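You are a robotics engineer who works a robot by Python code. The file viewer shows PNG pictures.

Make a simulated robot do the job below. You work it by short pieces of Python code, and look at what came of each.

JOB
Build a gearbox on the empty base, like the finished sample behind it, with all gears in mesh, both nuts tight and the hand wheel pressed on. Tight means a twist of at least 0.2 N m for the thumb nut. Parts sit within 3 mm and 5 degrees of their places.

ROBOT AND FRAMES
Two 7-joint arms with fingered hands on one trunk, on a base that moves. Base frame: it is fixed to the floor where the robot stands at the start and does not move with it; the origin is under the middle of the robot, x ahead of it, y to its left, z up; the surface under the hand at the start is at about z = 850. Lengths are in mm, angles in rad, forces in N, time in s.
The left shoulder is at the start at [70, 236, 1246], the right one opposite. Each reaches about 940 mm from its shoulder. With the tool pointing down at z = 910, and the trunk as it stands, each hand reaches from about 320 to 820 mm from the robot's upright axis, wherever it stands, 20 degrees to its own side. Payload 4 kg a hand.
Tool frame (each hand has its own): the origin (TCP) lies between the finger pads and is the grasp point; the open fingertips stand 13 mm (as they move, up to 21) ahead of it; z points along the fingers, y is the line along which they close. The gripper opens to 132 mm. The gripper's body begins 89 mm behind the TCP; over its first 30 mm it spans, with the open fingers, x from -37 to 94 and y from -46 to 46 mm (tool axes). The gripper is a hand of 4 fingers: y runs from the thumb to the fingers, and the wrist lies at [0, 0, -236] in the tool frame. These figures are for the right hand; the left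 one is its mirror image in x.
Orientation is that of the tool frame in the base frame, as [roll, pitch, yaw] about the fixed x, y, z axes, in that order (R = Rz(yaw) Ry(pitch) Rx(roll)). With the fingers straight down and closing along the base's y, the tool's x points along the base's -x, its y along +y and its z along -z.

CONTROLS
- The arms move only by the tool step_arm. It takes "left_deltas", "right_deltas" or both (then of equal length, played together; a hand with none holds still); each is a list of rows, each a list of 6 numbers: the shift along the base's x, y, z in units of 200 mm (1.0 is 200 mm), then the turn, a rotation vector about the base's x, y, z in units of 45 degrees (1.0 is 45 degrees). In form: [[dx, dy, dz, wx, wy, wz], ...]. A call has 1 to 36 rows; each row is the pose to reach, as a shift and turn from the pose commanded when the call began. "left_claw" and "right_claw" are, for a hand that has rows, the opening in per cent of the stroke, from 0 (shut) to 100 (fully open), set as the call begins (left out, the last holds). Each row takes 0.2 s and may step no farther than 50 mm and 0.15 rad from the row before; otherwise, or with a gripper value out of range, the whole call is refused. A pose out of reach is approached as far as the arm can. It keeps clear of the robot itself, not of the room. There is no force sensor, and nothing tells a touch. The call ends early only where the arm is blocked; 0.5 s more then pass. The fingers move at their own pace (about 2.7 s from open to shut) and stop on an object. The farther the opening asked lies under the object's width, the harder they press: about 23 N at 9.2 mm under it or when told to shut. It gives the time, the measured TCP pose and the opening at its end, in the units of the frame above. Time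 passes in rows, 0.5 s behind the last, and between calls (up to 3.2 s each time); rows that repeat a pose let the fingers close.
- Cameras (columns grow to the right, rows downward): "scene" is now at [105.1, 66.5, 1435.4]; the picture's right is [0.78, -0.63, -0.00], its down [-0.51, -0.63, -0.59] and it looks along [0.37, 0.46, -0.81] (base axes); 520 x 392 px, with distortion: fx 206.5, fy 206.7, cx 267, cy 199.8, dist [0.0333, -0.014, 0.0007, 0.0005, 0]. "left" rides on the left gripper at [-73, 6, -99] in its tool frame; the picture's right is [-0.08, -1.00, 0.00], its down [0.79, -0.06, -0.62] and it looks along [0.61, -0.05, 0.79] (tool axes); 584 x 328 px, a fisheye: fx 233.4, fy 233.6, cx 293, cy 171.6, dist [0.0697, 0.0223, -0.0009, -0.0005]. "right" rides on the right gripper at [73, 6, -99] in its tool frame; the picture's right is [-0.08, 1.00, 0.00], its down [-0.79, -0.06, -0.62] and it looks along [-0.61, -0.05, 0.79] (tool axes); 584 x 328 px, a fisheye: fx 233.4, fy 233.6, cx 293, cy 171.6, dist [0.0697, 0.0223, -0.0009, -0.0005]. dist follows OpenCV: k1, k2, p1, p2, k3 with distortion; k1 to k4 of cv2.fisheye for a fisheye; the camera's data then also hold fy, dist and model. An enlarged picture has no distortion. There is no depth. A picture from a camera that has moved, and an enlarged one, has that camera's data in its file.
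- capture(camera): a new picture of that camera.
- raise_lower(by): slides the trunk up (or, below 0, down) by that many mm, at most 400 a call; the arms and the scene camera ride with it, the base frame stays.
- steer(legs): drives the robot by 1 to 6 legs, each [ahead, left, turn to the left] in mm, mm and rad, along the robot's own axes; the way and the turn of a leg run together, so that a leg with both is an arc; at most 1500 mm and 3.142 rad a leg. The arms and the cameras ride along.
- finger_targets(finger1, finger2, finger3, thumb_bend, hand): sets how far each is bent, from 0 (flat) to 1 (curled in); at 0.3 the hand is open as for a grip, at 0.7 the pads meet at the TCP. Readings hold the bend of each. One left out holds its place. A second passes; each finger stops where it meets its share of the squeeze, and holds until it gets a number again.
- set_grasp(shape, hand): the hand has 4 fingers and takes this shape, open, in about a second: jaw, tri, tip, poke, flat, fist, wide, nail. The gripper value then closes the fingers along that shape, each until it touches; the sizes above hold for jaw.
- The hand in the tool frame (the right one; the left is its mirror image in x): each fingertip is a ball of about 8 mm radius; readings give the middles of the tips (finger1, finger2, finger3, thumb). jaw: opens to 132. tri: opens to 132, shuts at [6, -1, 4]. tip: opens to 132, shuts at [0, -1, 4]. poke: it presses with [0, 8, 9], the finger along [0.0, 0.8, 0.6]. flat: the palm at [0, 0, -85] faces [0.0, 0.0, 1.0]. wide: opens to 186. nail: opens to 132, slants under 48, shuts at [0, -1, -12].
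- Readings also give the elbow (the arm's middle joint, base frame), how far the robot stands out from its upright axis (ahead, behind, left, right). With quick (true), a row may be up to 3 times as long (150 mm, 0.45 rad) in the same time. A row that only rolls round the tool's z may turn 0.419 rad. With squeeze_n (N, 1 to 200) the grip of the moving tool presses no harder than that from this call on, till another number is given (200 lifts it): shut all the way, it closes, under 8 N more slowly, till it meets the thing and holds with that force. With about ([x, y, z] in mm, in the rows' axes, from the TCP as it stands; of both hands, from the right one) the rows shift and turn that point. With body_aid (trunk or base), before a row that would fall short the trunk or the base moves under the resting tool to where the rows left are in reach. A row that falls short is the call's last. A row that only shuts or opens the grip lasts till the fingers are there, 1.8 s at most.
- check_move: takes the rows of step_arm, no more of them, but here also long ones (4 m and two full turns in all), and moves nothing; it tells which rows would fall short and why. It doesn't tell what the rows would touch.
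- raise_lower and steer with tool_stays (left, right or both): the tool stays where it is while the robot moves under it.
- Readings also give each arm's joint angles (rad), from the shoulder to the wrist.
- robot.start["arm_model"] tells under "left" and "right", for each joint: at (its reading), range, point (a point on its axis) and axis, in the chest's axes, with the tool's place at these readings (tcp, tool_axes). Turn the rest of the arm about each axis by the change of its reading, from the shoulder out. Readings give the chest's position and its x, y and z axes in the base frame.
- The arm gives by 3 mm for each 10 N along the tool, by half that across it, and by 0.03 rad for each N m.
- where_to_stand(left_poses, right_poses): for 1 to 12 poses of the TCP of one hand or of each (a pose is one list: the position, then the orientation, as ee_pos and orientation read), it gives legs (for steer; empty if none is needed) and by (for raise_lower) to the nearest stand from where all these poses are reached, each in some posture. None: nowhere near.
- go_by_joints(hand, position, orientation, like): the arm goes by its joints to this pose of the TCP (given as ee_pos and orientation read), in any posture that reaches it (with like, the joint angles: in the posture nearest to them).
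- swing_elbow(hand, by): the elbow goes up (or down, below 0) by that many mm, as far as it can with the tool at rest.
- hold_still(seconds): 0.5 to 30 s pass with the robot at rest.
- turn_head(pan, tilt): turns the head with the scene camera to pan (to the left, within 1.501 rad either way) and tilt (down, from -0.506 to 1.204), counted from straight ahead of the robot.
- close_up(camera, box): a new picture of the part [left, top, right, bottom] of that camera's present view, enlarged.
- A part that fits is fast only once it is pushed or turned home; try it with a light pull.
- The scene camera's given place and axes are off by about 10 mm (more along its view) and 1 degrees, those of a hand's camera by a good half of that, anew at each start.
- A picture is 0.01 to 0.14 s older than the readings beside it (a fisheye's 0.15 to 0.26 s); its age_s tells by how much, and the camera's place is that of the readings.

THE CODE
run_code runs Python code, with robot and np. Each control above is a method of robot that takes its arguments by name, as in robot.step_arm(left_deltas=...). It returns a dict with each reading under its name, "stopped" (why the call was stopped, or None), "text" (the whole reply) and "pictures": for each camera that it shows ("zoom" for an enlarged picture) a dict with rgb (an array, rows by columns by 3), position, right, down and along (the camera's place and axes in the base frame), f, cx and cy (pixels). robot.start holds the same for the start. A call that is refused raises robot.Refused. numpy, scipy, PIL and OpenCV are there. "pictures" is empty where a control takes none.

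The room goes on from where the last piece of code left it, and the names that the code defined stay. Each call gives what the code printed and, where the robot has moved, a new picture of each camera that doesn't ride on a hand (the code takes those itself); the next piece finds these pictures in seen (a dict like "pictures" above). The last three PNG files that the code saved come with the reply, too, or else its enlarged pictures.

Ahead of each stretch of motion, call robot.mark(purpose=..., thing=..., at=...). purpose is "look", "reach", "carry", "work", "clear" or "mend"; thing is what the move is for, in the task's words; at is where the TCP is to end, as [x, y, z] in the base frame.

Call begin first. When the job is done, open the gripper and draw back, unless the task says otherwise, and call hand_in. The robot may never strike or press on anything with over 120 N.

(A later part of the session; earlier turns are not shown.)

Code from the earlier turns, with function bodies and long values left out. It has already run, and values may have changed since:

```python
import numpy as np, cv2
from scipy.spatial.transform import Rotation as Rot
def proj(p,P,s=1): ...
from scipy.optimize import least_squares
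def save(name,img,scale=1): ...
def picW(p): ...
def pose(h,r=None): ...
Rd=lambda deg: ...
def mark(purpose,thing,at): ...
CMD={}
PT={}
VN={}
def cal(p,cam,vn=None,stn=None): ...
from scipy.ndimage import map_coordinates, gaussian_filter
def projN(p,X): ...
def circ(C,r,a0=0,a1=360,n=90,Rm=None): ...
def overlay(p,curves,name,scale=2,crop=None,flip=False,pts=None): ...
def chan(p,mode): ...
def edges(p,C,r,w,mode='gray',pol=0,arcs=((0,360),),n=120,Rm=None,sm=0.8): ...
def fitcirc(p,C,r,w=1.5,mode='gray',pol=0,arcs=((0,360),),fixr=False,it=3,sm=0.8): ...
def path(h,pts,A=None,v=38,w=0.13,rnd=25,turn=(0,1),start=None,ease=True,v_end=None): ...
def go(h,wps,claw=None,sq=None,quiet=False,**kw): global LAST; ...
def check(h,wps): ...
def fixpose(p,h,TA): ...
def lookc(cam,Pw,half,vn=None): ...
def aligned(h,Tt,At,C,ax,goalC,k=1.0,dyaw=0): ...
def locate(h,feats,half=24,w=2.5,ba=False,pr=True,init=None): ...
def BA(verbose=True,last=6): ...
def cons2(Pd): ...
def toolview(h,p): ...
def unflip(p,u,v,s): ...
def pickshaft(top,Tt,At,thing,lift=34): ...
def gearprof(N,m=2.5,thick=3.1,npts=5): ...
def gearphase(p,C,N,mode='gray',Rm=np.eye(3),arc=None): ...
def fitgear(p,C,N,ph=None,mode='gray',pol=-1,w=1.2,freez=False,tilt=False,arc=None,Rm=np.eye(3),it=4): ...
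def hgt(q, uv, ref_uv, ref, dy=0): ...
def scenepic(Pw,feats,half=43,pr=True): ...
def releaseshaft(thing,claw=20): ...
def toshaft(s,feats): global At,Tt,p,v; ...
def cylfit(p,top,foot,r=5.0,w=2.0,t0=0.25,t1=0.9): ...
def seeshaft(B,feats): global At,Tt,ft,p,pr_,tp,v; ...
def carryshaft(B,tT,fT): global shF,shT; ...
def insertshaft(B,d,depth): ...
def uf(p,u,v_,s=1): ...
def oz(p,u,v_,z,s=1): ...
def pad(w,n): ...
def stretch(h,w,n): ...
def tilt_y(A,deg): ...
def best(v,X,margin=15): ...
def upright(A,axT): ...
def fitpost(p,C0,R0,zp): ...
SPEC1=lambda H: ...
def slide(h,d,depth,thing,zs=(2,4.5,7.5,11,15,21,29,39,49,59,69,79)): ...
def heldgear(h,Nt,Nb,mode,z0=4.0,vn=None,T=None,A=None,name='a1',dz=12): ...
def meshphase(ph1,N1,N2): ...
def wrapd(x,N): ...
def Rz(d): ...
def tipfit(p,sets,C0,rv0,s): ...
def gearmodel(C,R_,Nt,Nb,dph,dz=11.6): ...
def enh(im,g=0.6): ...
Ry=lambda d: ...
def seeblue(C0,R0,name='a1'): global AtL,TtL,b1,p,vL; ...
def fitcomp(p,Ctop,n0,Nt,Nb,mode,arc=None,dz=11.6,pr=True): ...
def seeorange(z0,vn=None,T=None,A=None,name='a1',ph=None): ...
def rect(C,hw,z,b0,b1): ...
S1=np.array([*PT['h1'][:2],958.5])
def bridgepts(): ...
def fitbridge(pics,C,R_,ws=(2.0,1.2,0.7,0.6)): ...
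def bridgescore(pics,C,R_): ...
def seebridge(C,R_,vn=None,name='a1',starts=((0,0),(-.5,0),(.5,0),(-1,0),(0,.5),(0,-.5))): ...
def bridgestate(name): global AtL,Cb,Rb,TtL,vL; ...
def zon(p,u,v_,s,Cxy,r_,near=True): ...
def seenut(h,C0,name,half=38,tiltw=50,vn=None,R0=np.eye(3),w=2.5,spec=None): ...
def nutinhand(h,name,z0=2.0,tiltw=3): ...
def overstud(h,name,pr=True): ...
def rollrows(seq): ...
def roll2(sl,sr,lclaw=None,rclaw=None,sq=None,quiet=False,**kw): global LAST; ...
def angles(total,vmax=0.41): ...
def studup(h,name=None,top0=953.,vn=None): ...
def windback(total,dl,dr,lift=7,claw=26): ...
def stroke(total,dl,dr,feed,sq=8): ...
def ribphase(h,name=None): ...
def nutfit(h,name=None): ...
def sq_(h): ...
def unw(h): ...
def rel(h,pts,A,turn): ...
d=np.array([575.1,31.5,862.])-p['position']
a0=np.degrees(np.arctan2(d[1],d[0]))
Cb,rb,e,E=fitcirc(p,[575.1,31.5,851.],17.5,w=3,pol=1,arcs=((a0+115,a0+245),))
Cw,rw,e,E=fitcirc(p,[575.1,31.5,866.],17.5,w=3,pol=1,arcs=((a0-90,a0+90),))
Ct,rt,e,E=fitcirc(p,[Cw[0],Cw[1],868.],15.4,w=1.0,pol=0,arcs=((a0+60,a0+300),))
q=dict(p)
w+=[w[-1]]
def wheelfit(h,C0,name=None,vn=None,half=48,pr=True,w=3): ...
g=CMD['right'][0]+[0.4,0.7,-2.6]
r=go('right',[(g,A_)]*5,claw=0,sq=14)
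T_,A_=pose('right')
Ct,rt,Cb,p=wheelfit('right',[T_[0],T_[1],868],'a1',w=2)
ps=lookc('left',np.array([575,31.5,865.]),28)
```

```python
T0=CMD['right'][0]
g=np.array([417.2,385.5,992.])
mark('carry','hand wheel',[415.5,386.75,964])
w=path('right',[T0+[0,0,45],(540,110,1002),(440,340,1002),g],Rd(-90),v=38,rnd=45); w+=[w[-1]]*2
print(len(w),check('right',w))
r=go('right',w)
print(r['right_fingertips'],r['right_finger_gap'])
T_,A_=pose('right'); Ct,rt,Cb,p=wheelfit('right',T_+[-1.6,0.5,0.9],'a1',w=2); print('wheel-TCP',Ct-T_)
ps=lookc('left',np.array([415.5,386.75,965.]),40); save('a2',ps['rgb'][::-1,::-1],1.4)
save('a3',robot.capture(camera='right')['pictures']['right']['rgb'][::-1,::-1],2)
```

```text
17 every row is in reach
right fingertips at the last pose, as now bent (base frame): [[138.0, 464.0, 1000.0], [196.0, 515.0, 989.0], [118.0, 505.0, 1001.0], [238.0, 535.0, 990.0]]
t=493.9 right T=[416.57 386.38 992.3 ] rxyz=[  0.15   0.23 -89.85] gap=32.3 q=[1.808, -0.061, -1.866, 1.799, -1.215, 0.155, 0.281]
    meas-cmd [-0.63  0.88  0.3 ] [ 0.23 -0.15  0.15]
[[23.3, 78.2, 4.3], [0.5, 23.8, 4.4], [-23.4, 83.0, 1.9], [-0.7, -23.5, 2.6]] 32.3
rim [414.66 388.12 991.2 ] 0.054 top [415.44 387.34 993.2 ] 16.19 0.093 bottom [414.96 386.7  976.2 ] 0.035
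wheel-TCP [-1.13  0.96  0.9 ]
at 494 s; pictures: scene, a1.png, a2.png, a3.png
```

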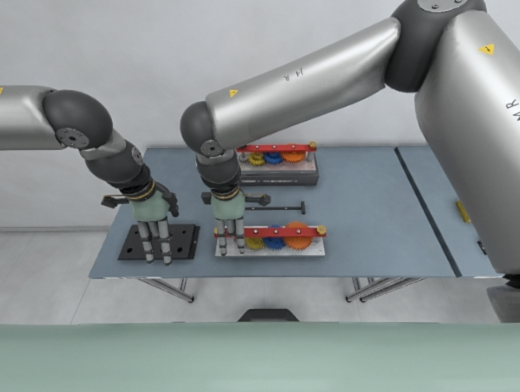

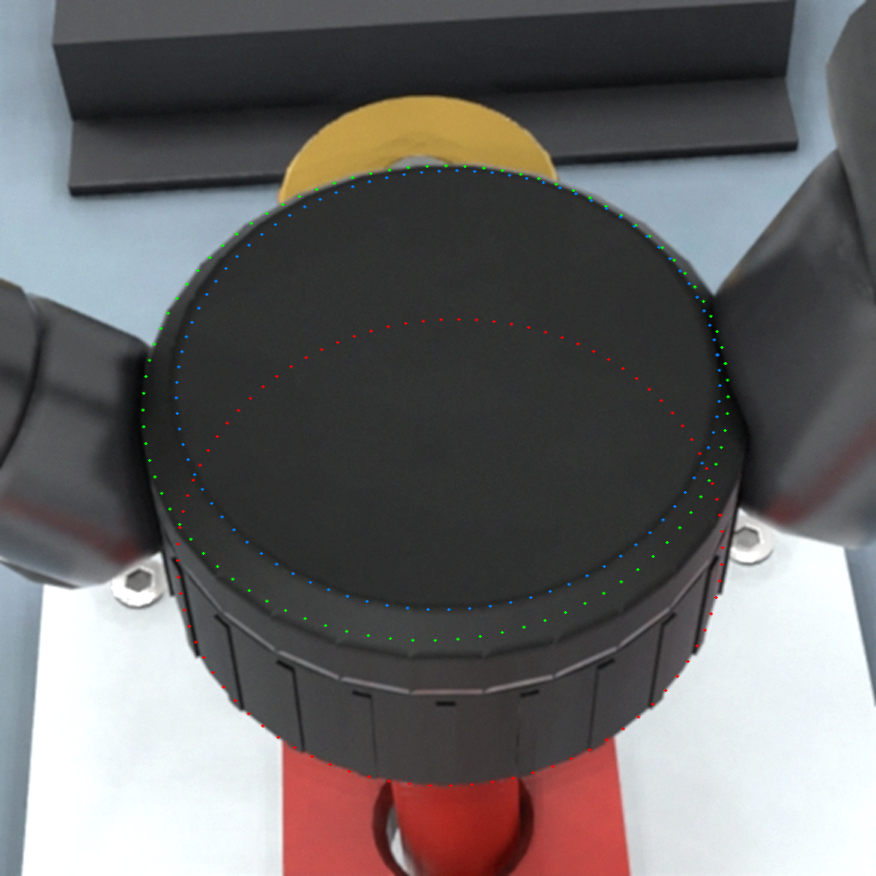

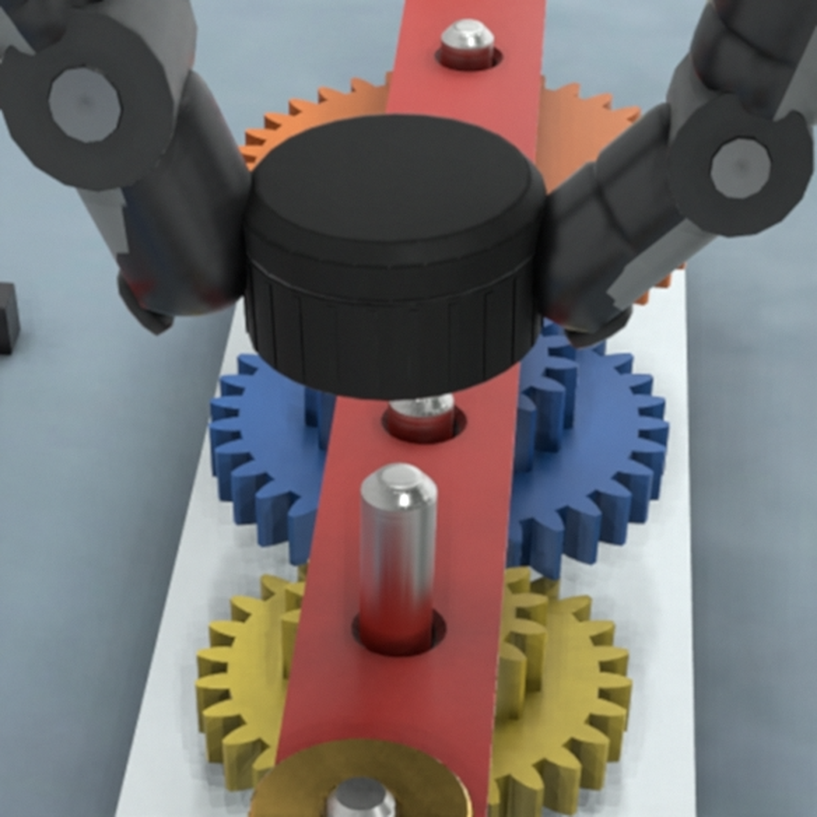

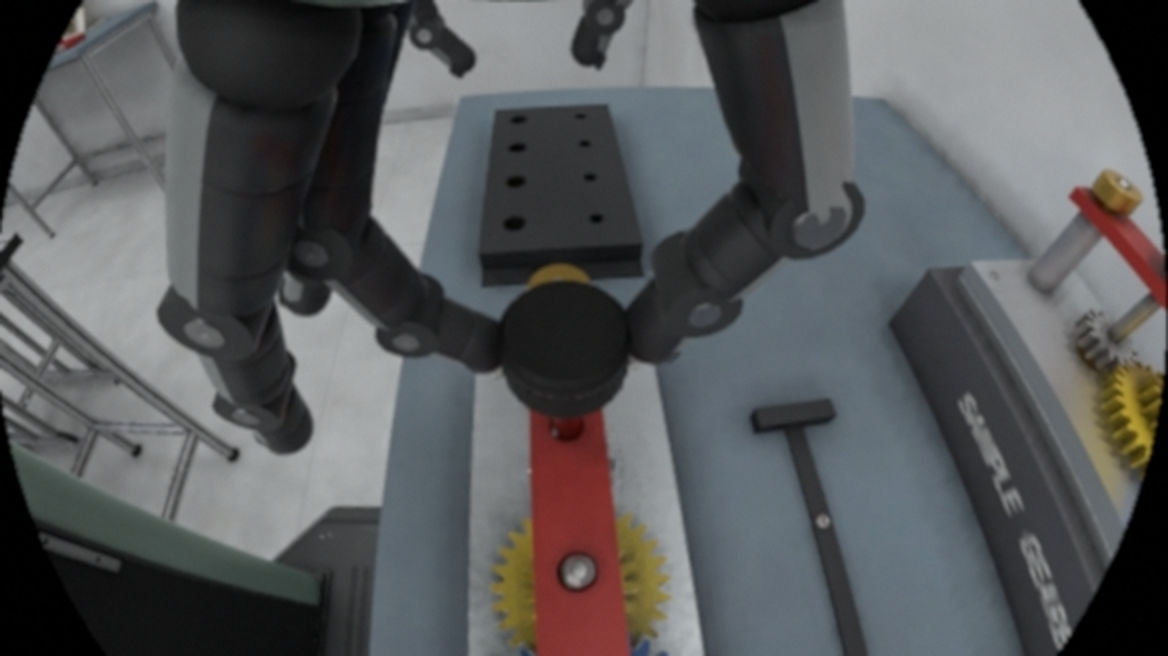

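```python
vL,TtL,AtL=locate('left',['cFL','cBL','cFR'])
vnL=VN[vL]
pL=lookc('left',np.array([415.5,386.75,950.]),34,vnL)
pL2=lookc('left',np.array([415.5,386.75,984.]),30,vnL)
H1,rh,e,E=fitcirc(pL,[415.5,386.75,933.5],6.3,w=1.2,pol=0,arcs=((20,160),),fixr=False); print('hole L',H1,rh,e)
tip,rt_,e,E=fitcirc(pL,[415.5,386.75,958.5],2.4,w=0.9,pol=0); print('tip L',tip,rt_,e)
print('cyl',cylfit(pL,[415.5,386.75,955],[415.5,386.75,935],r=5,w=1.5,t0=0.1,t1=0.7))
overlay(pL,[circ(H1,rh),circ(tip,rt_),circ(tip-[0,0,2.5],5)],'a1',1.6,flip=True)
pR=lookc('right',np.array([415.5,386.75,933.5]),28); pR2=lookc('right',np.array([415.5,334.23,933.5]),28)
save('a2',np.hstack([pR['rgb'][::-1,::-1],pR2['rgb'][::-1,::-1]]),1.1)
```

```text
L90v cFL:0.0,0.0/0.03 cBL:-0.0,0.0/0.04 cFR:-1.5,0.2/0.37!
L90v VN [-0.53  3.51  3.33] [0.01 0.01 0.  ] true [ 404.07  553.91 1013.22] [ -0.27  -0.45 -90.13] true-cmd [-0.93  3.91  3.22]
hole L [415.63 385.71 933.5 ] 5.325727383408883 0.04819835844936993
tip L [415.23 385.36 958.5 ] 2.803212863856162 0.07782560559381269
cyl (array([415.74, 386.77, 955.  ]), array([415.97, 386.78, 935.  ]), 5.1125, 26)
at 494 s; pictures: a1.png, a2.png
```

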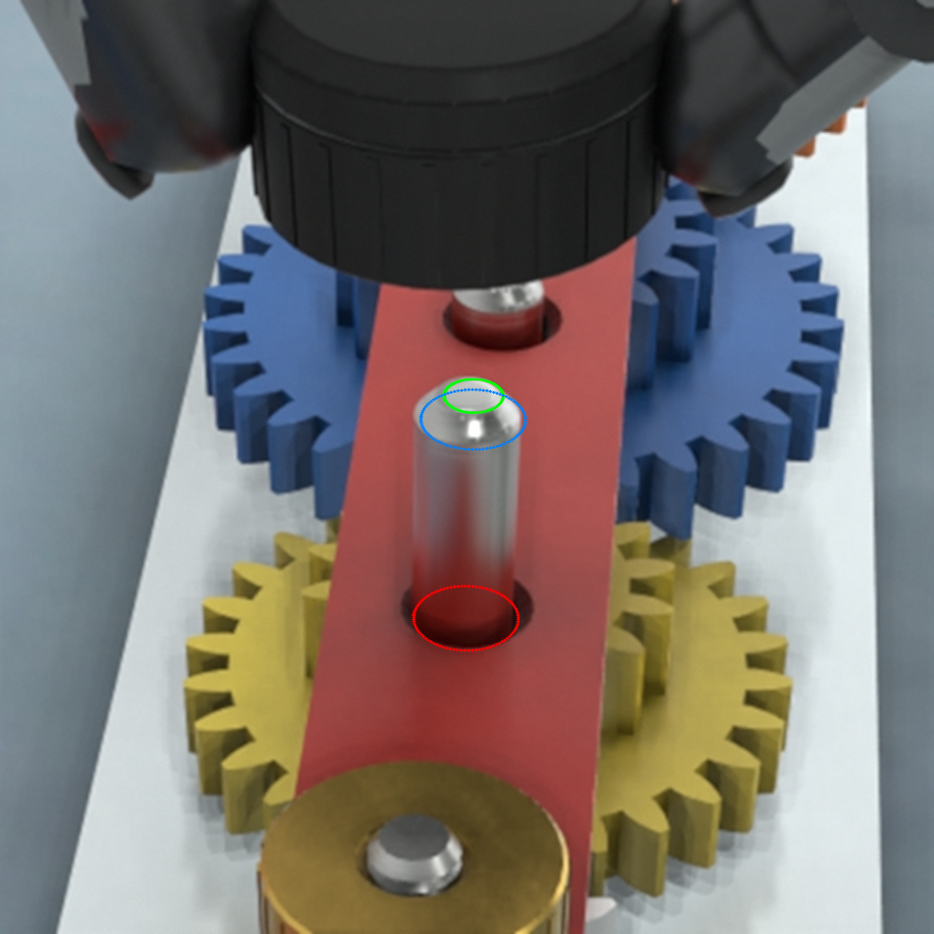

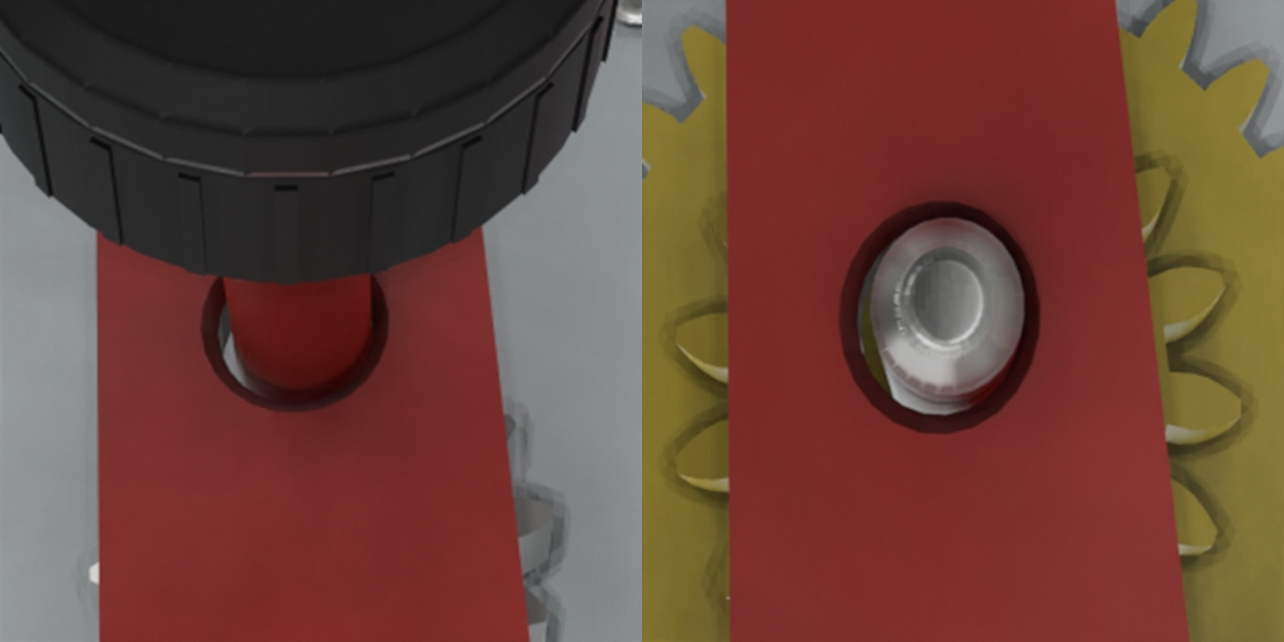

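```python
def rays(p,E): return np.outer((E[:,0]-p['cx'])/p['f'],p['right'])+np.outer((E[:,1]-p['cy'])/p['f'],p['down'])+p['along']
def az(p,C): d=np.array(C)-p['position']; return np.degrees(np.arctan2(d[1],d[0]))
# right camera's shift from the holes and the nut
pR=lookc('right',np.array([415.5,386.75,933.5]),28); pR2=lookc('right',np.array([415.5,334.23,933.5]),28); pR3=lookc('right',np.array([415.5,441.8,949.]),28)
h2,r2,e,E2=fitcirc(pR2,[415.5,334.23,933.5],6.7,w=1.5,pol=1,mode='gray'); h2,r2,e,E2=fitcirc(pR2,h2,6.7,w=0.6,pol=1); print('hole2',h2,r2,e)
a0=az(pR,S1); h1,r1,e,E1=fitcirc(pR,[h2[0],h2[1]+52.5,933.5],r2,w=0.8,pol=1,arcs=((a0+75,a0+285),)); print('hole1',h1,r1,e)
nn,rn,e,E3=fitcirc(pR3,[h2[0],h2[1]+107.6,949.0],12.95,w=2.5,pol=-1,mode='brass',arcs=((a0-70,a0+70),),fixr=True); print('nut',nn,rn,e)
save('a1',np.hstack([overlay(pR2,[circ(h2,r2)],None,.8,flip=True),overlay(pR,[circ(h1,r1)],None,.8,flip=True),overlay(pR3,[circ(nn,rn)],None,.8,flip=True)]))
pL=lookc('left',np.array([415.5,386.75,950.]),34,np.zeros(6))
a0=az(pL,S1); hl,rl,e,E=fitcirc(pL,[415.5,386.75,933.5],6.7,w=1.5,pol=1,arcs=((a0+60,a0+300),),fixr=True); print('hole1 left',hl,rl,e)
nl,rn_,e,E=fitcirc(pL,[415.5,441.8,949.0],12.95,w=2.5,pol=-1,mode='brass',arcs=((a0-70,a0+70),),fixr=True); print('nut left',nl,e)
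overlay(pL,[circ(hl,rl),circ(nl,rn_)],'a2',1.5,flip=True)
```

```text
hole2 [413.82 333.54 933.5 ] 6.627292142462473 0.013296341687233149
hole1 [413.74 385.98 933.5 ] 6.6251765502713535 0.013292429509302206
nut [414.22 440.15 949.  ] 12.95 0.056779301209838984
hole1 left [415.79 384.81 933.5 ] 6.7 0.06720175159437325
nut left [416.62 441.39 949.  ] 0.16720383377731007
at 494 s; pictures: a1.png, a2.png
```

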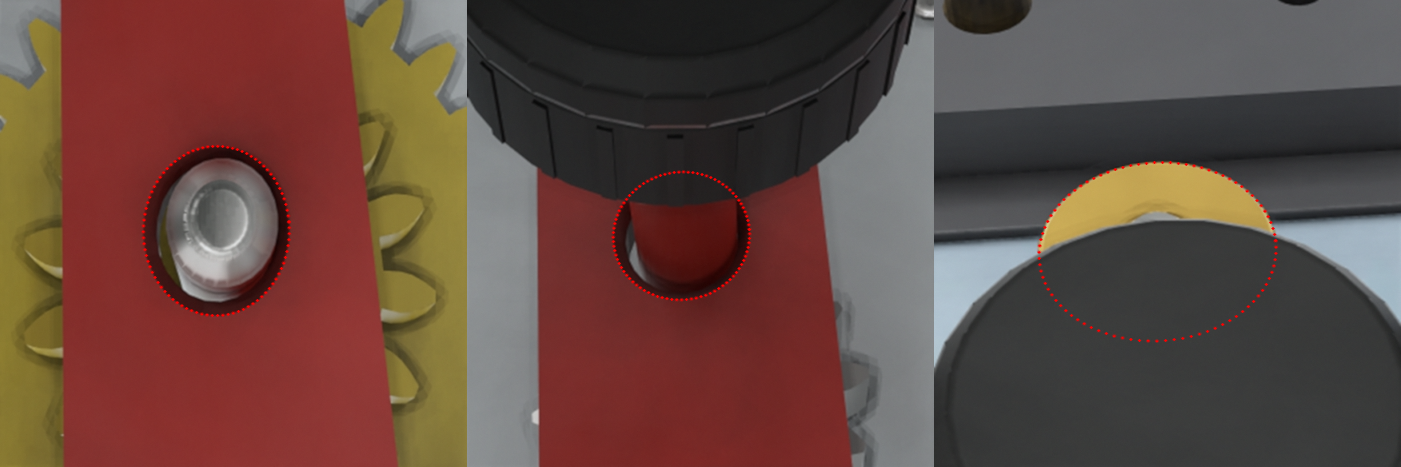

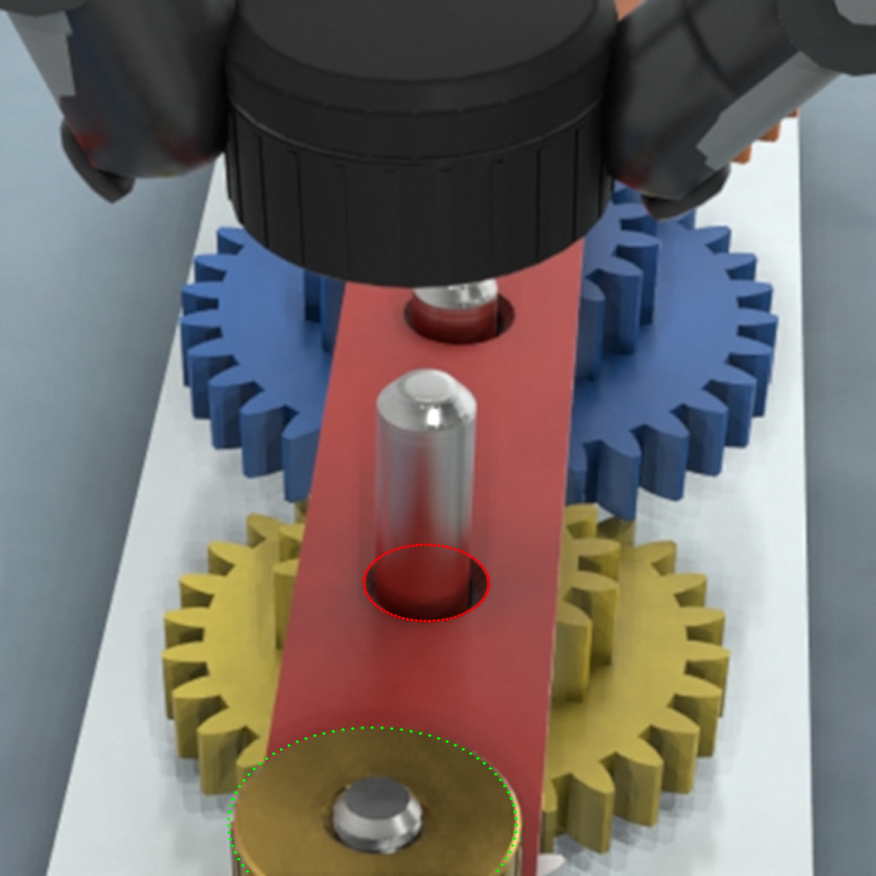

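```python
def shifted(p,d): q=dict(p); q['position']=p['position']+np.array(d); return q
dL=np.array([h1[0]-hl[0],0,(h1[1]-hl[1])*(1109-933.5)/(623-386)]); dL[2]*=-1
pLs=shifted(pL,dL); a0=az(pLs,S1); print(dL,fitcirc(pLs,h1,6.7,w=1.0,pol=1,arcs=((a0+60,a0+300),),fixr=True)[:3])
def jointwheel(views,C,geo=None,w=1.6,name=None,free=True):
    """views: (picture, [(circle index, arcs, pol)]); circles: top, rim, bottom"""
    x=np.r_[C,0,0,(geo if geo is not None else [15.8,18.0,-2.2,18.0,-17.])]; g0=x[5:].copy()
    def circs(x):
        R_=Rot.from_rotvec([x[3],x[4],0]).as_matrix(); return R_,[(x[:3],x[5]),(x[:3]+R_[:,2]*x[7],x[6]),(x[:3]+R_[:,2]*x[9],x[8])]
    for i in range(5):
        R_,cs=circs(x); Ds=[]
        for p,sp in views:
            a0=az(p,x[:3])
            for k,arcs,pol in sp:
                ww=max(w*0.6**i,0.5) if pol else max(min(w*0.6**i,0.9),0.45)
                E,S=edges(p,cs[k][0],cs[k][1],ww,'gray',pol,[(a+a0,b+a0) for a,b in arcs],Rm=R_,n=200); Ds.append((p['position'],rays(p,E[S>0.3*np.median(S)]),k))
        def f_(x,det=False):
            R_,cs=circs(x); n=R_[:,2]; o=[]
            for c0,D,k in Ds:
                X=c0+D*(((cs[k][0]-c0)@n)/(D@n))[:,None]; o.append(np.linalg.norm(X-cs[k][0],axis=1)-cs[k][1])
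            if det: return o
            return np.concatenate(o+[x[3:5]*0.5,(x[5:]-g0)*(0.3 if free and i>1 else 30)])
        x=least_squares(f_,x,loss='soft_l1',f_scale=0.06,x_scale=[1,1,1,.05,.05,1,1,1,1,1]).x
    R_,cs=circs(x); print('top',x[:3],'axis',R_[:,2],'bottom',cs[2][0],'geo',x[5:],[round(float(np.median(np.abs(o))),2) for o in f_(x,True)])
    if name:
        ims=[]
        for p,sp in views:
            q=dict(p); q['rgb']=np.clip(p['rgb']*2.2,0,255).astype(np.uint8); ims.append(overlay(q,[circ(c,r_,Rm=R_) for c,r_ in cs],None,1.2,flip=True))
        save(name,np.hstack(ims))
    return x,R_,cs
SPR=[(0,((80,280),),0),(1,((-50,50),),1),(1,((130,230),),0),(2,((120,240),),1)]
SPL=[(0,((-50,50),),1),(0,((110,250),),0),(2,((110,250),),1)]
pWR=lookc('right',np.array([415,387,988.]),50); pWL=shifted(lookc('left',np.array([417,386.75,984.]),28,np.zeros(6)),dL)
x,R_,cs=jointwheel([(pWR,SPR),(pWL,SPL)],[415,387.5,992.5],name='a1',w=2.5)
x,R_,cs=jointwheel([(pWR,SPR),(pWL,SPL)],x[:3],x[5:],name='a1',w=1.0)
t_,f_,rr,nk=cylfit(pLs,[414,386,955],[414,386,935],r=5,w=1.5,t0=0.1,t1=0.7); print('shaft (left view)',t_,f_,rr,nk)
print('tip',fitcirc(pLs,[t_[0],386,958.5],2.3,w=0.7,pol=0)[:3]); a0=az(pLs,S1)
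print('shoulder',fitcirc(pLs,[t_[0],386,956],5,w=1.2,pol=0,arcs=((a0-80,a0-35),(a0+35,a0+80)),fixr=True)[:3])
```

```text
[-2.04  0.   -0.87] (array([413.66, 385.96, 933.5 ]), 6.7, 0.07760338661364719)
top [415.33 387.49 992.94] axis [ 0.03 -0.04  1.  ] bottom [414.85 388.12 976.02] geo [ 15.97  18.01  -2.21  18.84 -16.94] [0.09, 0.06, 0.11, 0.06, 0.21, 0.15, 0.18]
top [415.35 387.35 993.14] axis [ 0.03 -0.02  1.  ] bottom [414.86 387.73 975.9 ] geo [ 16.03  18.12  -2.1   18.56 -17.26] [0.09, 0.07, 0.09, 0.05, 0.22, 0.15, 0.21]
shaft (left view) [413.86 385.99 955.  ] [414.22 386.01 935.  ] 5.075 27
tip (array([413.51, 387.97, 958.5 ]), np.float64(2.424166595865885), 0.10734459271926089)
shoulder (array([413.89, 387.78, 956.  ]), 5, 0.061773543342436454)
at 494 s; pictures: a1.png
```

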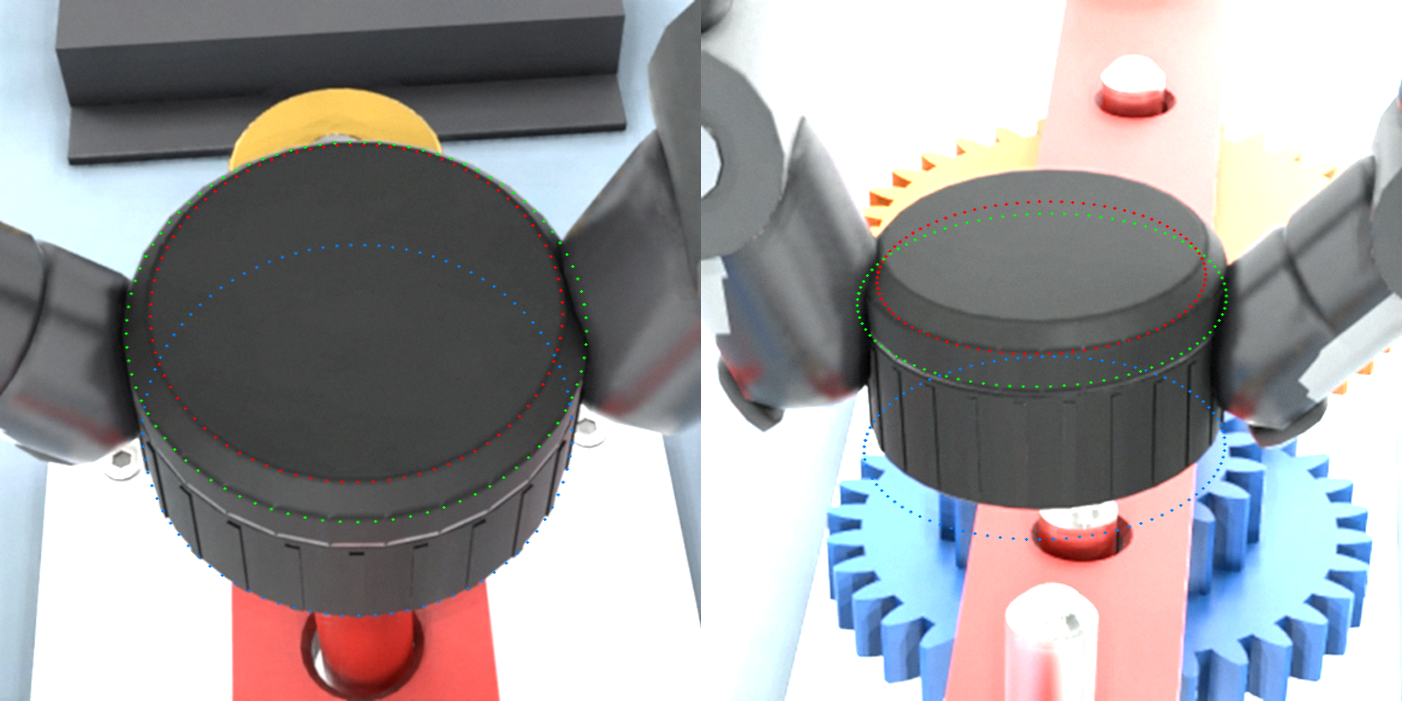

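```python
x,R_,cs=jointwheel([(pWR,SPR),(pWL,SPL)],[415,385.4,995.7],[15.5,17.55,-2.05,17.9,-16.7],name='a1',w=1.5)
x,R_,cs=jointwheel([(pWR,SPR),(pWL,SPL)],x[:3],x[5:],name='a1',w=0.9)
print(np.degrees(x[3:5]))
a0=az(pR,S1)
print('shaft right view',cylfit(pR,[414,386,937],[414,386,931],r=5,w=1.0,t0=0.1,t1=0.7))
```

```text
top [415.31 385.6  995.57] axis [ 0.03 -0.01  1.  ] bottom [414.81 385.83 977.69] geo [ 15.73  17.78  -2.03  17.7  -17.89] [0.1, 0.08, 0.05, 0.06, 0.05, 0.05, 0.05]
top [415.31 385.6  995.57] axis [ 0.03 -0.01  1.  ] bottom [414.8  385.83 977.68] geo [ 15.72  17.78  -2.03  17.7  -17.89] [0.1, 0.08, 0.05, 0.06, 0.05, 0.05, 0.05]
[0.73 1.63]
shaft right view (array([414.22, 386.  , 937.  ]), array([413.38, 385.99, 931.  ]), 5.35, 30)
at 494 s; pictures: a1.png
```

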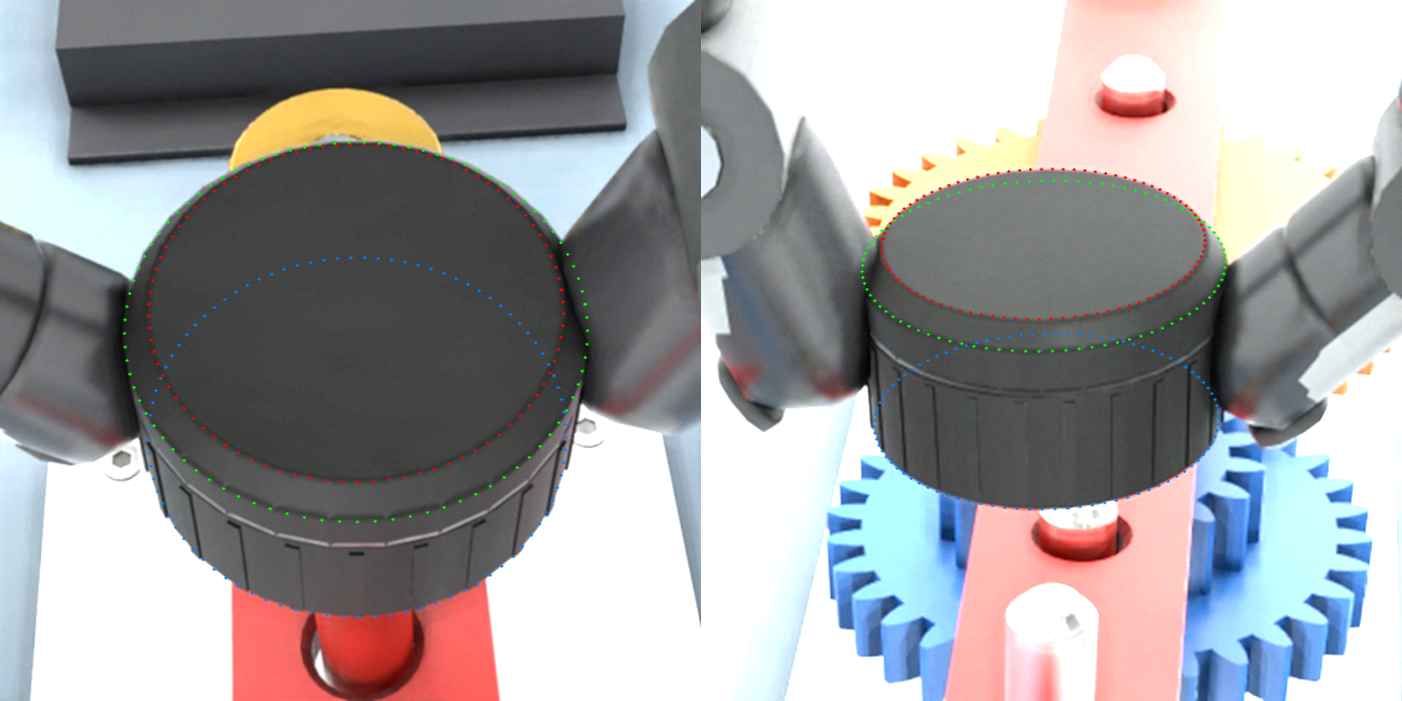

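```python
Tt,At=pose('right'); Cb=cs[2][0].copy(); GEO=x[5:].copy()
Tn,An=aligned('right',Tt,At,Cb,R_[:,2],[413.9,386.2,963.])
print(Tn,CMD['right'][0])
mark('carry','hand wheel',[415.5,386.75,966])
w=path('right',[Tn],An,v=8,v_end=4)+[(Tn-[0,0,z],An) for z in (3,5.5,8,10.5,12,12,12)]
r=go('right',w)
def seewheel(C,name='a1'):
    pR2=lookc('right',np.array([415.5,334.23,933.5]),36); T_,A_=pose('right')
    h2_,r2_,e,_=fitcirc(pR2,[414.5,333.8,933.5],6.63,w=1.6,pol=1); h2_,r2_,e,_=fitcirc(pR2,h2_,6.63,w=0.6,pol=1)
    dR=np.r_[h2[:2]-h2_[:2],0]; print('hole2',h2_,round(r2_,2),round(e,3),'dR',dR)
    pWL=shifted(lookc('left',np.array([417,386.75,C[2]-10]),30,np.zeros(6)),dL)
    # height from the left camera alone
    a0=az(pWL,C); bb=None
    for dz in np.arange(-8,12.1,1.):
        G=gaussian_filter(chan(pWL,'gray'),1.); sc=0
        for z_,r_,arc in ((0,GEO[0],(-45,45)),(GEO[4],GEO[3],(110,250))):
            I=[map_coordinates(G,projN(pWL,circ(np.array(C)+[0,0,dz+z_],r_+o,a0+arc[0],a0+arc[1],40))[:,::-1].T,order=1) for o in (-1.1,1.1)]; sc+=np.minimum(I[1]-I[0],25).mean()
        if bb is None or sc>bb[0]: bb=(sc,dz)
    C=np.array(C)+[0,0,bb[1]]
    pWR=shifted(lookc('right',C-[0,0,6],50),dR)
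    x,R_,cs=jointwheel([(pWR,SPR),(pWL,SPL)],C,GEO,w=1.5,free=False); x,R_,cs=jointwheel([(pWR,SPR),(pWL,SPL)],x[:3],GEO,name=name,w=0.9,free=False)
    print('tilt',np.degrees(x[3:5]),'wheel in tool',A_.T@(x[:3]-dR-T_),'top-cmd z',x[2]-CMD['right'][0][2]); return x,R_,cs
x,R_,cs=seewheel([413.9,386.2,969.])
```

```text
[415.88 386.06 977.35] [417.2 385.5 992. ]
t=496.2 right T=[414.64 387.93 967.  ] rxyz=[  1.58  -0.57 -89.96] gap=32.2 q=[1.77, -0.094, -1.904, 1.789, -1.201, 0.091, 0.298]
    meas-cmd [-1.24  1.87  1.65] [0.16 0.05 0.05]
hole2 [414.32 334.57 933.5 ] 6.59 0.013 dR [-0.5  -1.03  0.  ]
top [412.65 386.02 971.19] axis [-0.01  0.03  1.  ] bottom [412.78 385.48 953.3 ] geo [ 15.7   17.71  -2.03  17.7  -17.89] [0.14, 0.07, 0.1, 0.18, 0.05, 0.08, 0.04]
top [412.65 386.02 971.18] axis [-0.01  0.03  1.  ] bottom [412.78 385.47 953.3 ] geo [ 15.7   17.72  -2.03  17.7  -17.89] [0.14, 0.07, 0.1, 0.19, 0.06, 0.08, 0.05]
tilt [-1.75 -0.43] wheel in tool [ 0.92  1.37 -4.22] top-cmd z 5.832872998354446
at 496 s; pictures: scene, a1.png
```

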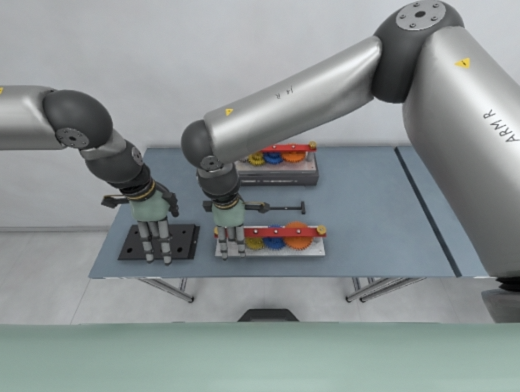

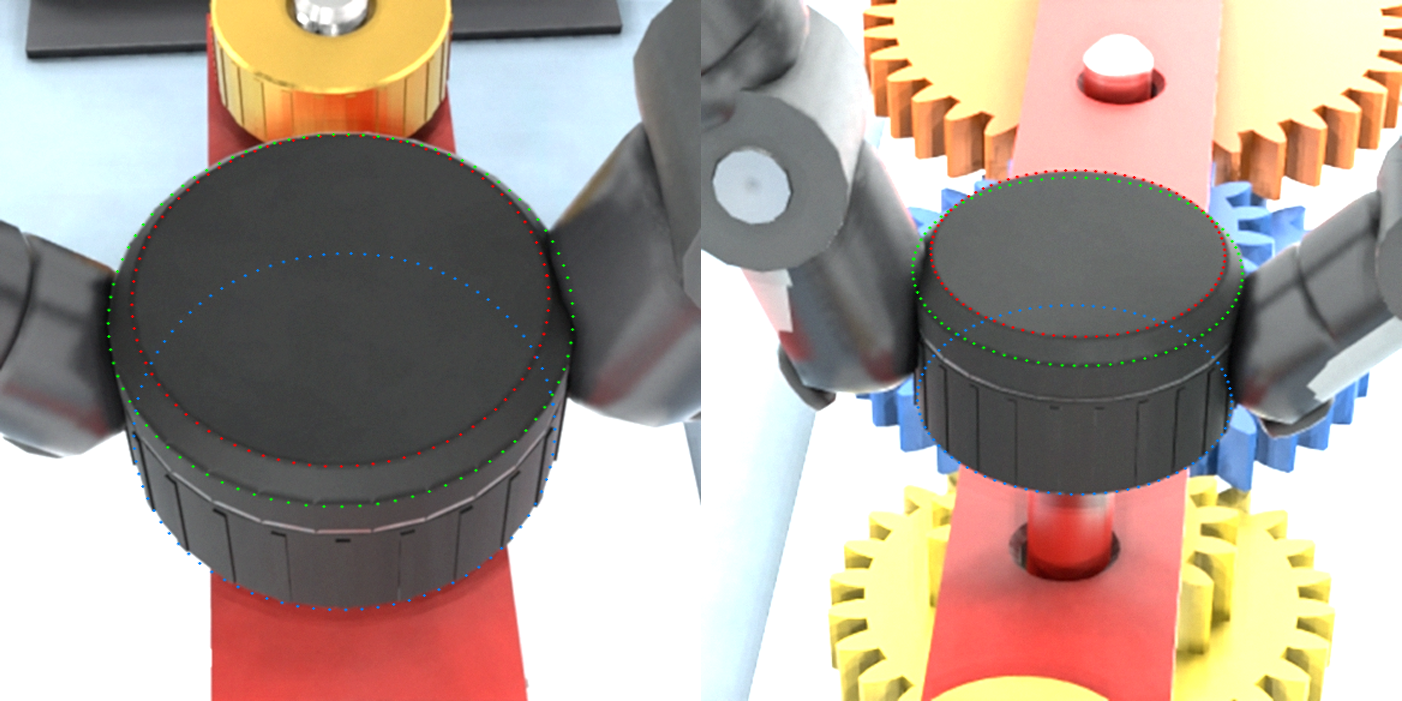

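```python
pS=lookc('left',np.array([710,405,1005.]),34,np.zeros(6))
q=dict(pS); q['rgb']=np.clip(pS['rgb']*1.5,0,255).astype(np.uint8)
off=np.array([710-415.5,0,60.])
overlay(q,[circ(np.array([415.5,441.8,949.3])+off,12.9),circ(np.array([415.5,386.75,963.5])+off,15.7),circ(np.array([415.5,386.75,945.6])+off,17.7),circ(np.array([415.5,334.23,933.5])+off,6.6)],'a1',1.6,flip=True)
pS2=lookc('scene',np.array([710,386,1005.]),44)
overlay(pS2,[circ(np.array([415.5,441.8,949.3])+off,12.9),circ(np.array([415.5,386.75,963.5])+off,15.7),circ(np.array([415.5,386.75,945.6])+off,17.7),circ(np.array([415.5,334.23,933.5])+off,6.6)],'a2',1.8)
```

```text
at 496 s; pictures: a1.png, a2.png
```

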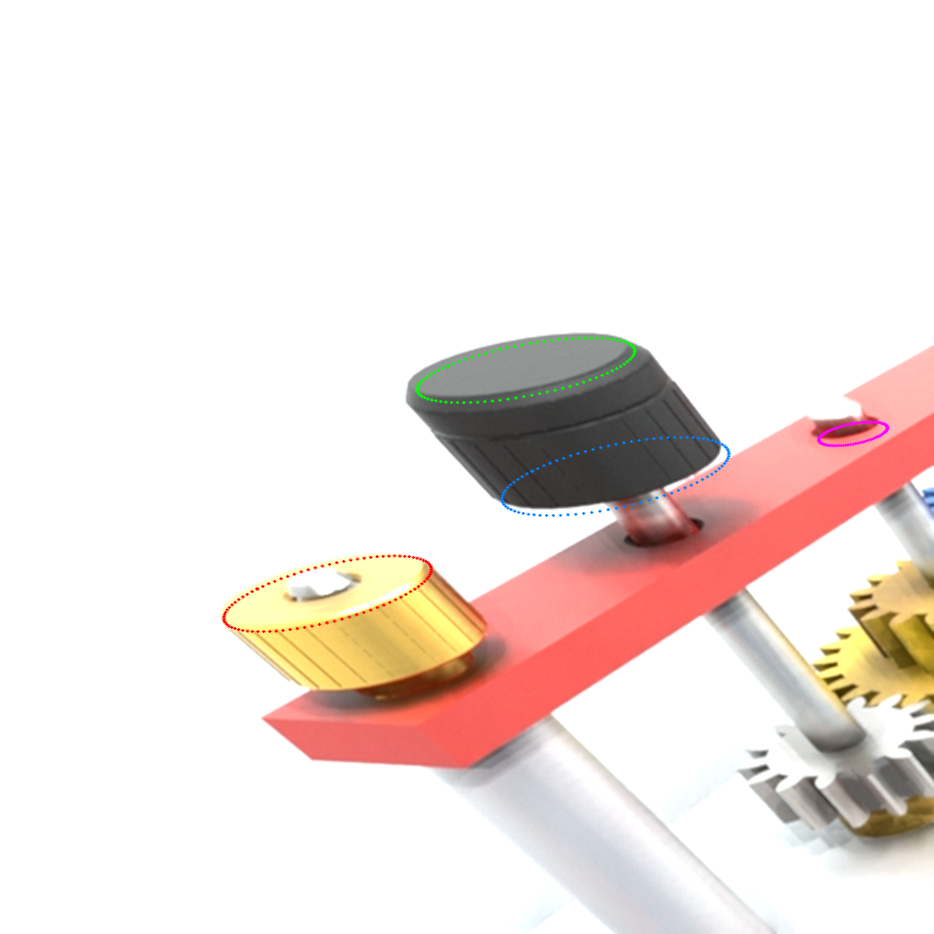

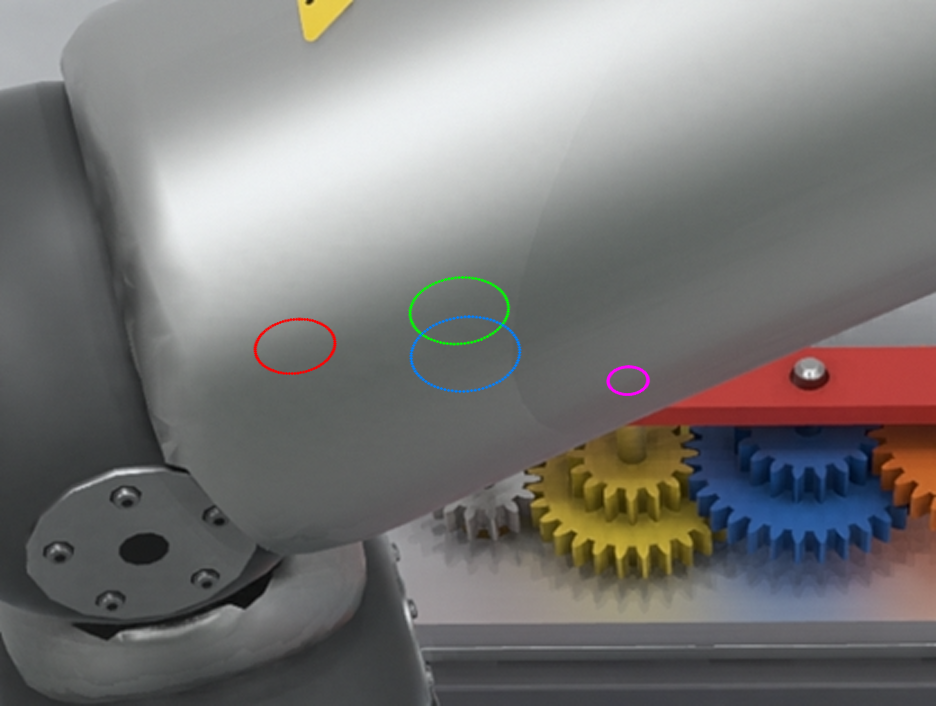

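```python
a0=az(pS,[710,386,1000])
hs,_,e,_=fitcirc(pS,[710,386.75,994.5],6.63,w=2.0,pol=1,arcs=((a0+80,a0+280),),fixr=True)
bb=[]
for dz in np.arange(10,14.1,0.25):
    G=gaussian_filter(chan(pS,'gray'),1.); I=[map_coordinates(G,projN(pS,circ(hs+[0,0,dz],17.7+o,a0+130,a0+230,40))[:,::-1].T,order=1) for o in (-1.0,1.0)]; bb.append(((I[1]-I[0]).mean(),dz))
print('sample gap',hs,e,max(bb))
T0,A0=CMD['right']; A1=Rot.from_euler('x',0.7,degrees=True).as_matrix()@A0
mark('work','hand wheel',T0-[0,0,8])
d=np.array([0.9,0.2,0])
w=[(T0+d*0.6,A1),(T0+d-[0,0,0.5],A1)]+[(T0+d-[0,0,z],A1) for z in (2,4,6,8,10,12,13.5,14.5,14.5,14.5)]
r=go('right',w,claw=0,sq=25); print(r['right_fingertips'],r['right_finger_gap'])
x,R_,cs=seewheel([413.7,386.1,966.])
```

```text
sample gap [711.7  385.89 994.5 ] 0.21147591517743303 (np.float64(89.68239325960357), np.float64(11.75))
t=498.7 right T=[416.1  388.24 955.7 ] rxyz=[  1.52   0.11 -89.96] gap=31.7 q=[1.756, -0.096, -1.932, 1.777, -1.169, 0.077, 0.286]
    meas-cmd [-0.68  1.98  4.85] [0.15 0.11 0.05]
[[23.3, 78.2, 4.3], [0.5, 23.8, 4.4], [-23.4, 83.0, 1.9], [0.2, -21.7, 2.6]] 31.7
hole2 [414.09 334.39 933.5 ] 6.54 0.014 dR [-0.27 -0.85  0.  ]
top [413.68 386.22 962.3 ] axis [-0.03  0.05  1.  ] bottom [414.15 385.37 944.44] geo [ 15.67  17.68  -2.03  17.78 -17.89] [0.1, 0.07, 0.07, 0.27, 0.05, 0.04, 0.08]
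top [413.68 386.23 962.3 ] axis [-0.03  0.05  1.  ] bottom [414.14 385.39 944.44] geo [ 15.68  17.68  -2.03  17.72 -17.89] [0.12, 0.08, 0.06, 0.22, 0.05, 0.04, 0.11]
tilt [-2.69 -1.49] wheel in tool [ 1.15  1.98 -6.66] top-cmd z 11.452342846436864
at 499 s; pictures: scene, a1.png
```

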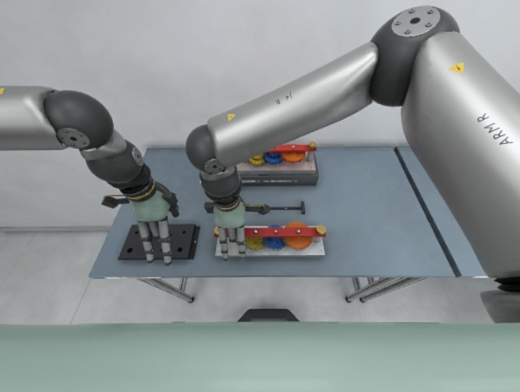

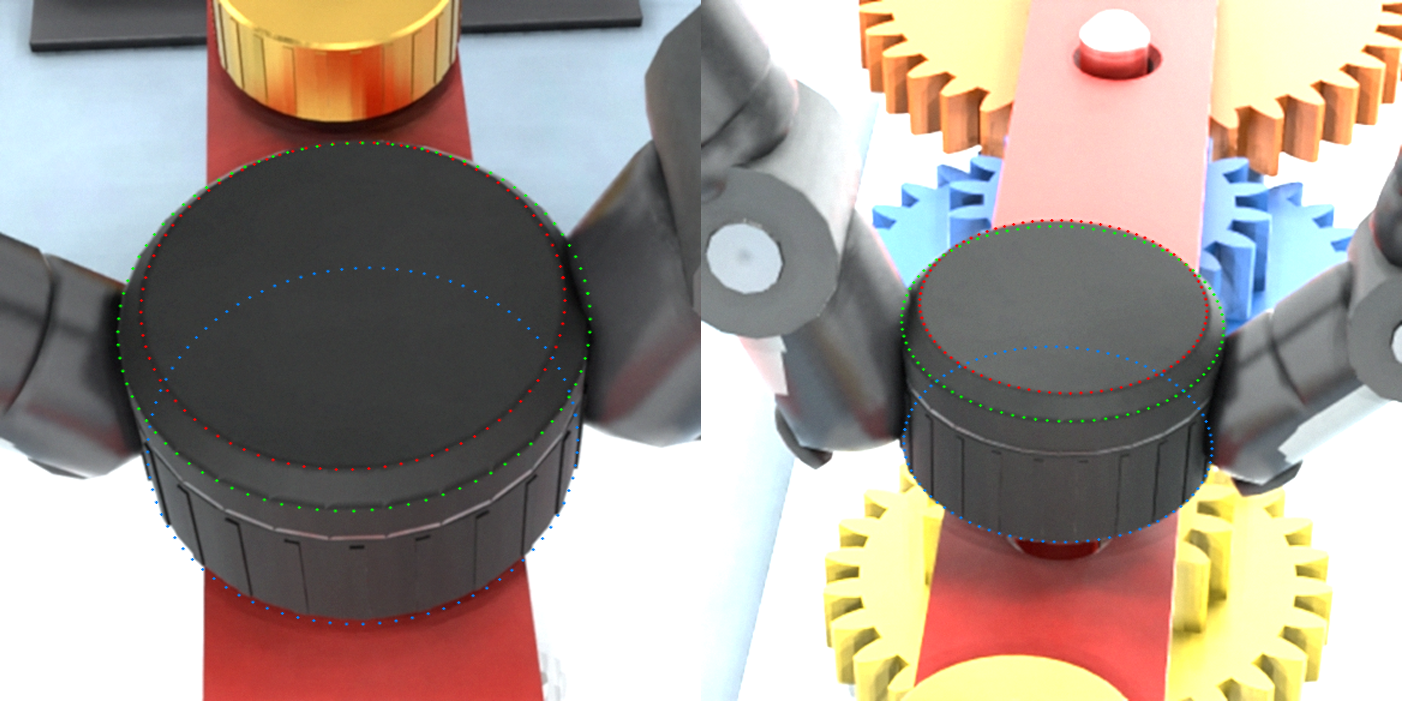

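```python
def gapL(name=None,lo=8,hi=20):
    p=lookc('left',np.array([416.5,395,945.]),32,np.zeros(6)); a0=az(p,S1)
    nl,_,e,_=fitcirc(p,[416.6,441.4,949.0],12.95,w=2.5,pol=-1,mode='brass',arcs=((a0-70,a0+70),),fixr=True)
    Cb,_,e2,_=None,None,None,None; G=gaussian_filter(chan(p,'gray'),1.); Gr=gaussian_filter(p['rgb'][...,0].astype(float),1.); bb=[]
    ax=np.array([nl[0]-0.8,nl[1]-56.58,933.5])
    for da in np.arange(-2,2.1,0.25):
        for dz in np.arange(lo,hi,0.1):
            I=[map_coordinates(Gr,projN(p,circ(ax+[da,0,dz],17.7+o,a0+105,a0+255,50))[:,::-1].T,order=1) for o in (-0.5,0.5)]; bb.append((np.minimum(I[1]-I[0],40).mean(),da,dz))
    sc,da,dz=max(bb); print('nut',nl,'wheel off',da,'gap',round(dz,2),round(sc,1))
    if name:
        q=dict(p); q['rgb']=np.clip(p['rgb']*1.5,0,255).astype(np.uint8); overlay(q,[circ(nl,12.95),circ(ax+[da,0,dz],17.7),circ(ax,6.63)],name,1.4,flip=True)
    return dz
gapL('a1')
T0,A0=CMD['right']
mark('work','hand wheel',T0-[0,0,4.5])
r=go('right',[(T0-[0,0,z],A0) for z in (1.5,3,4.5,4.5,4.5)]); print(r['right_fingertips'],r['right_finger_gap'])
gapL('a2')
```

```text
nut [416.46 441.45 949.  ] wheel off 0.5 gap 10.7 26.6
t=499.8 right T=[415.27 387.86 952.4 ] rxyz=[  1.41   0.   -89.96] gap=30.5 q=[1.747, -0.098, -1.941, 1.773, -1.164, 0.07, 0.284]
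    meas-cmd [-1.51  1.6   6.05] [0.03 0.22 0.05]
[[23.3, 78.2, 4.3], [0.3, 22.1, 4.1], [-23.4, 83.0, 1.9], [-0.5, -20.9, 2.5]] 30.5
nut [416.27 441.23 949.  ] wheel off 0.5 gap 10.9 20.9
at 500 s; pictures: scene, a1.png, a2.png
```

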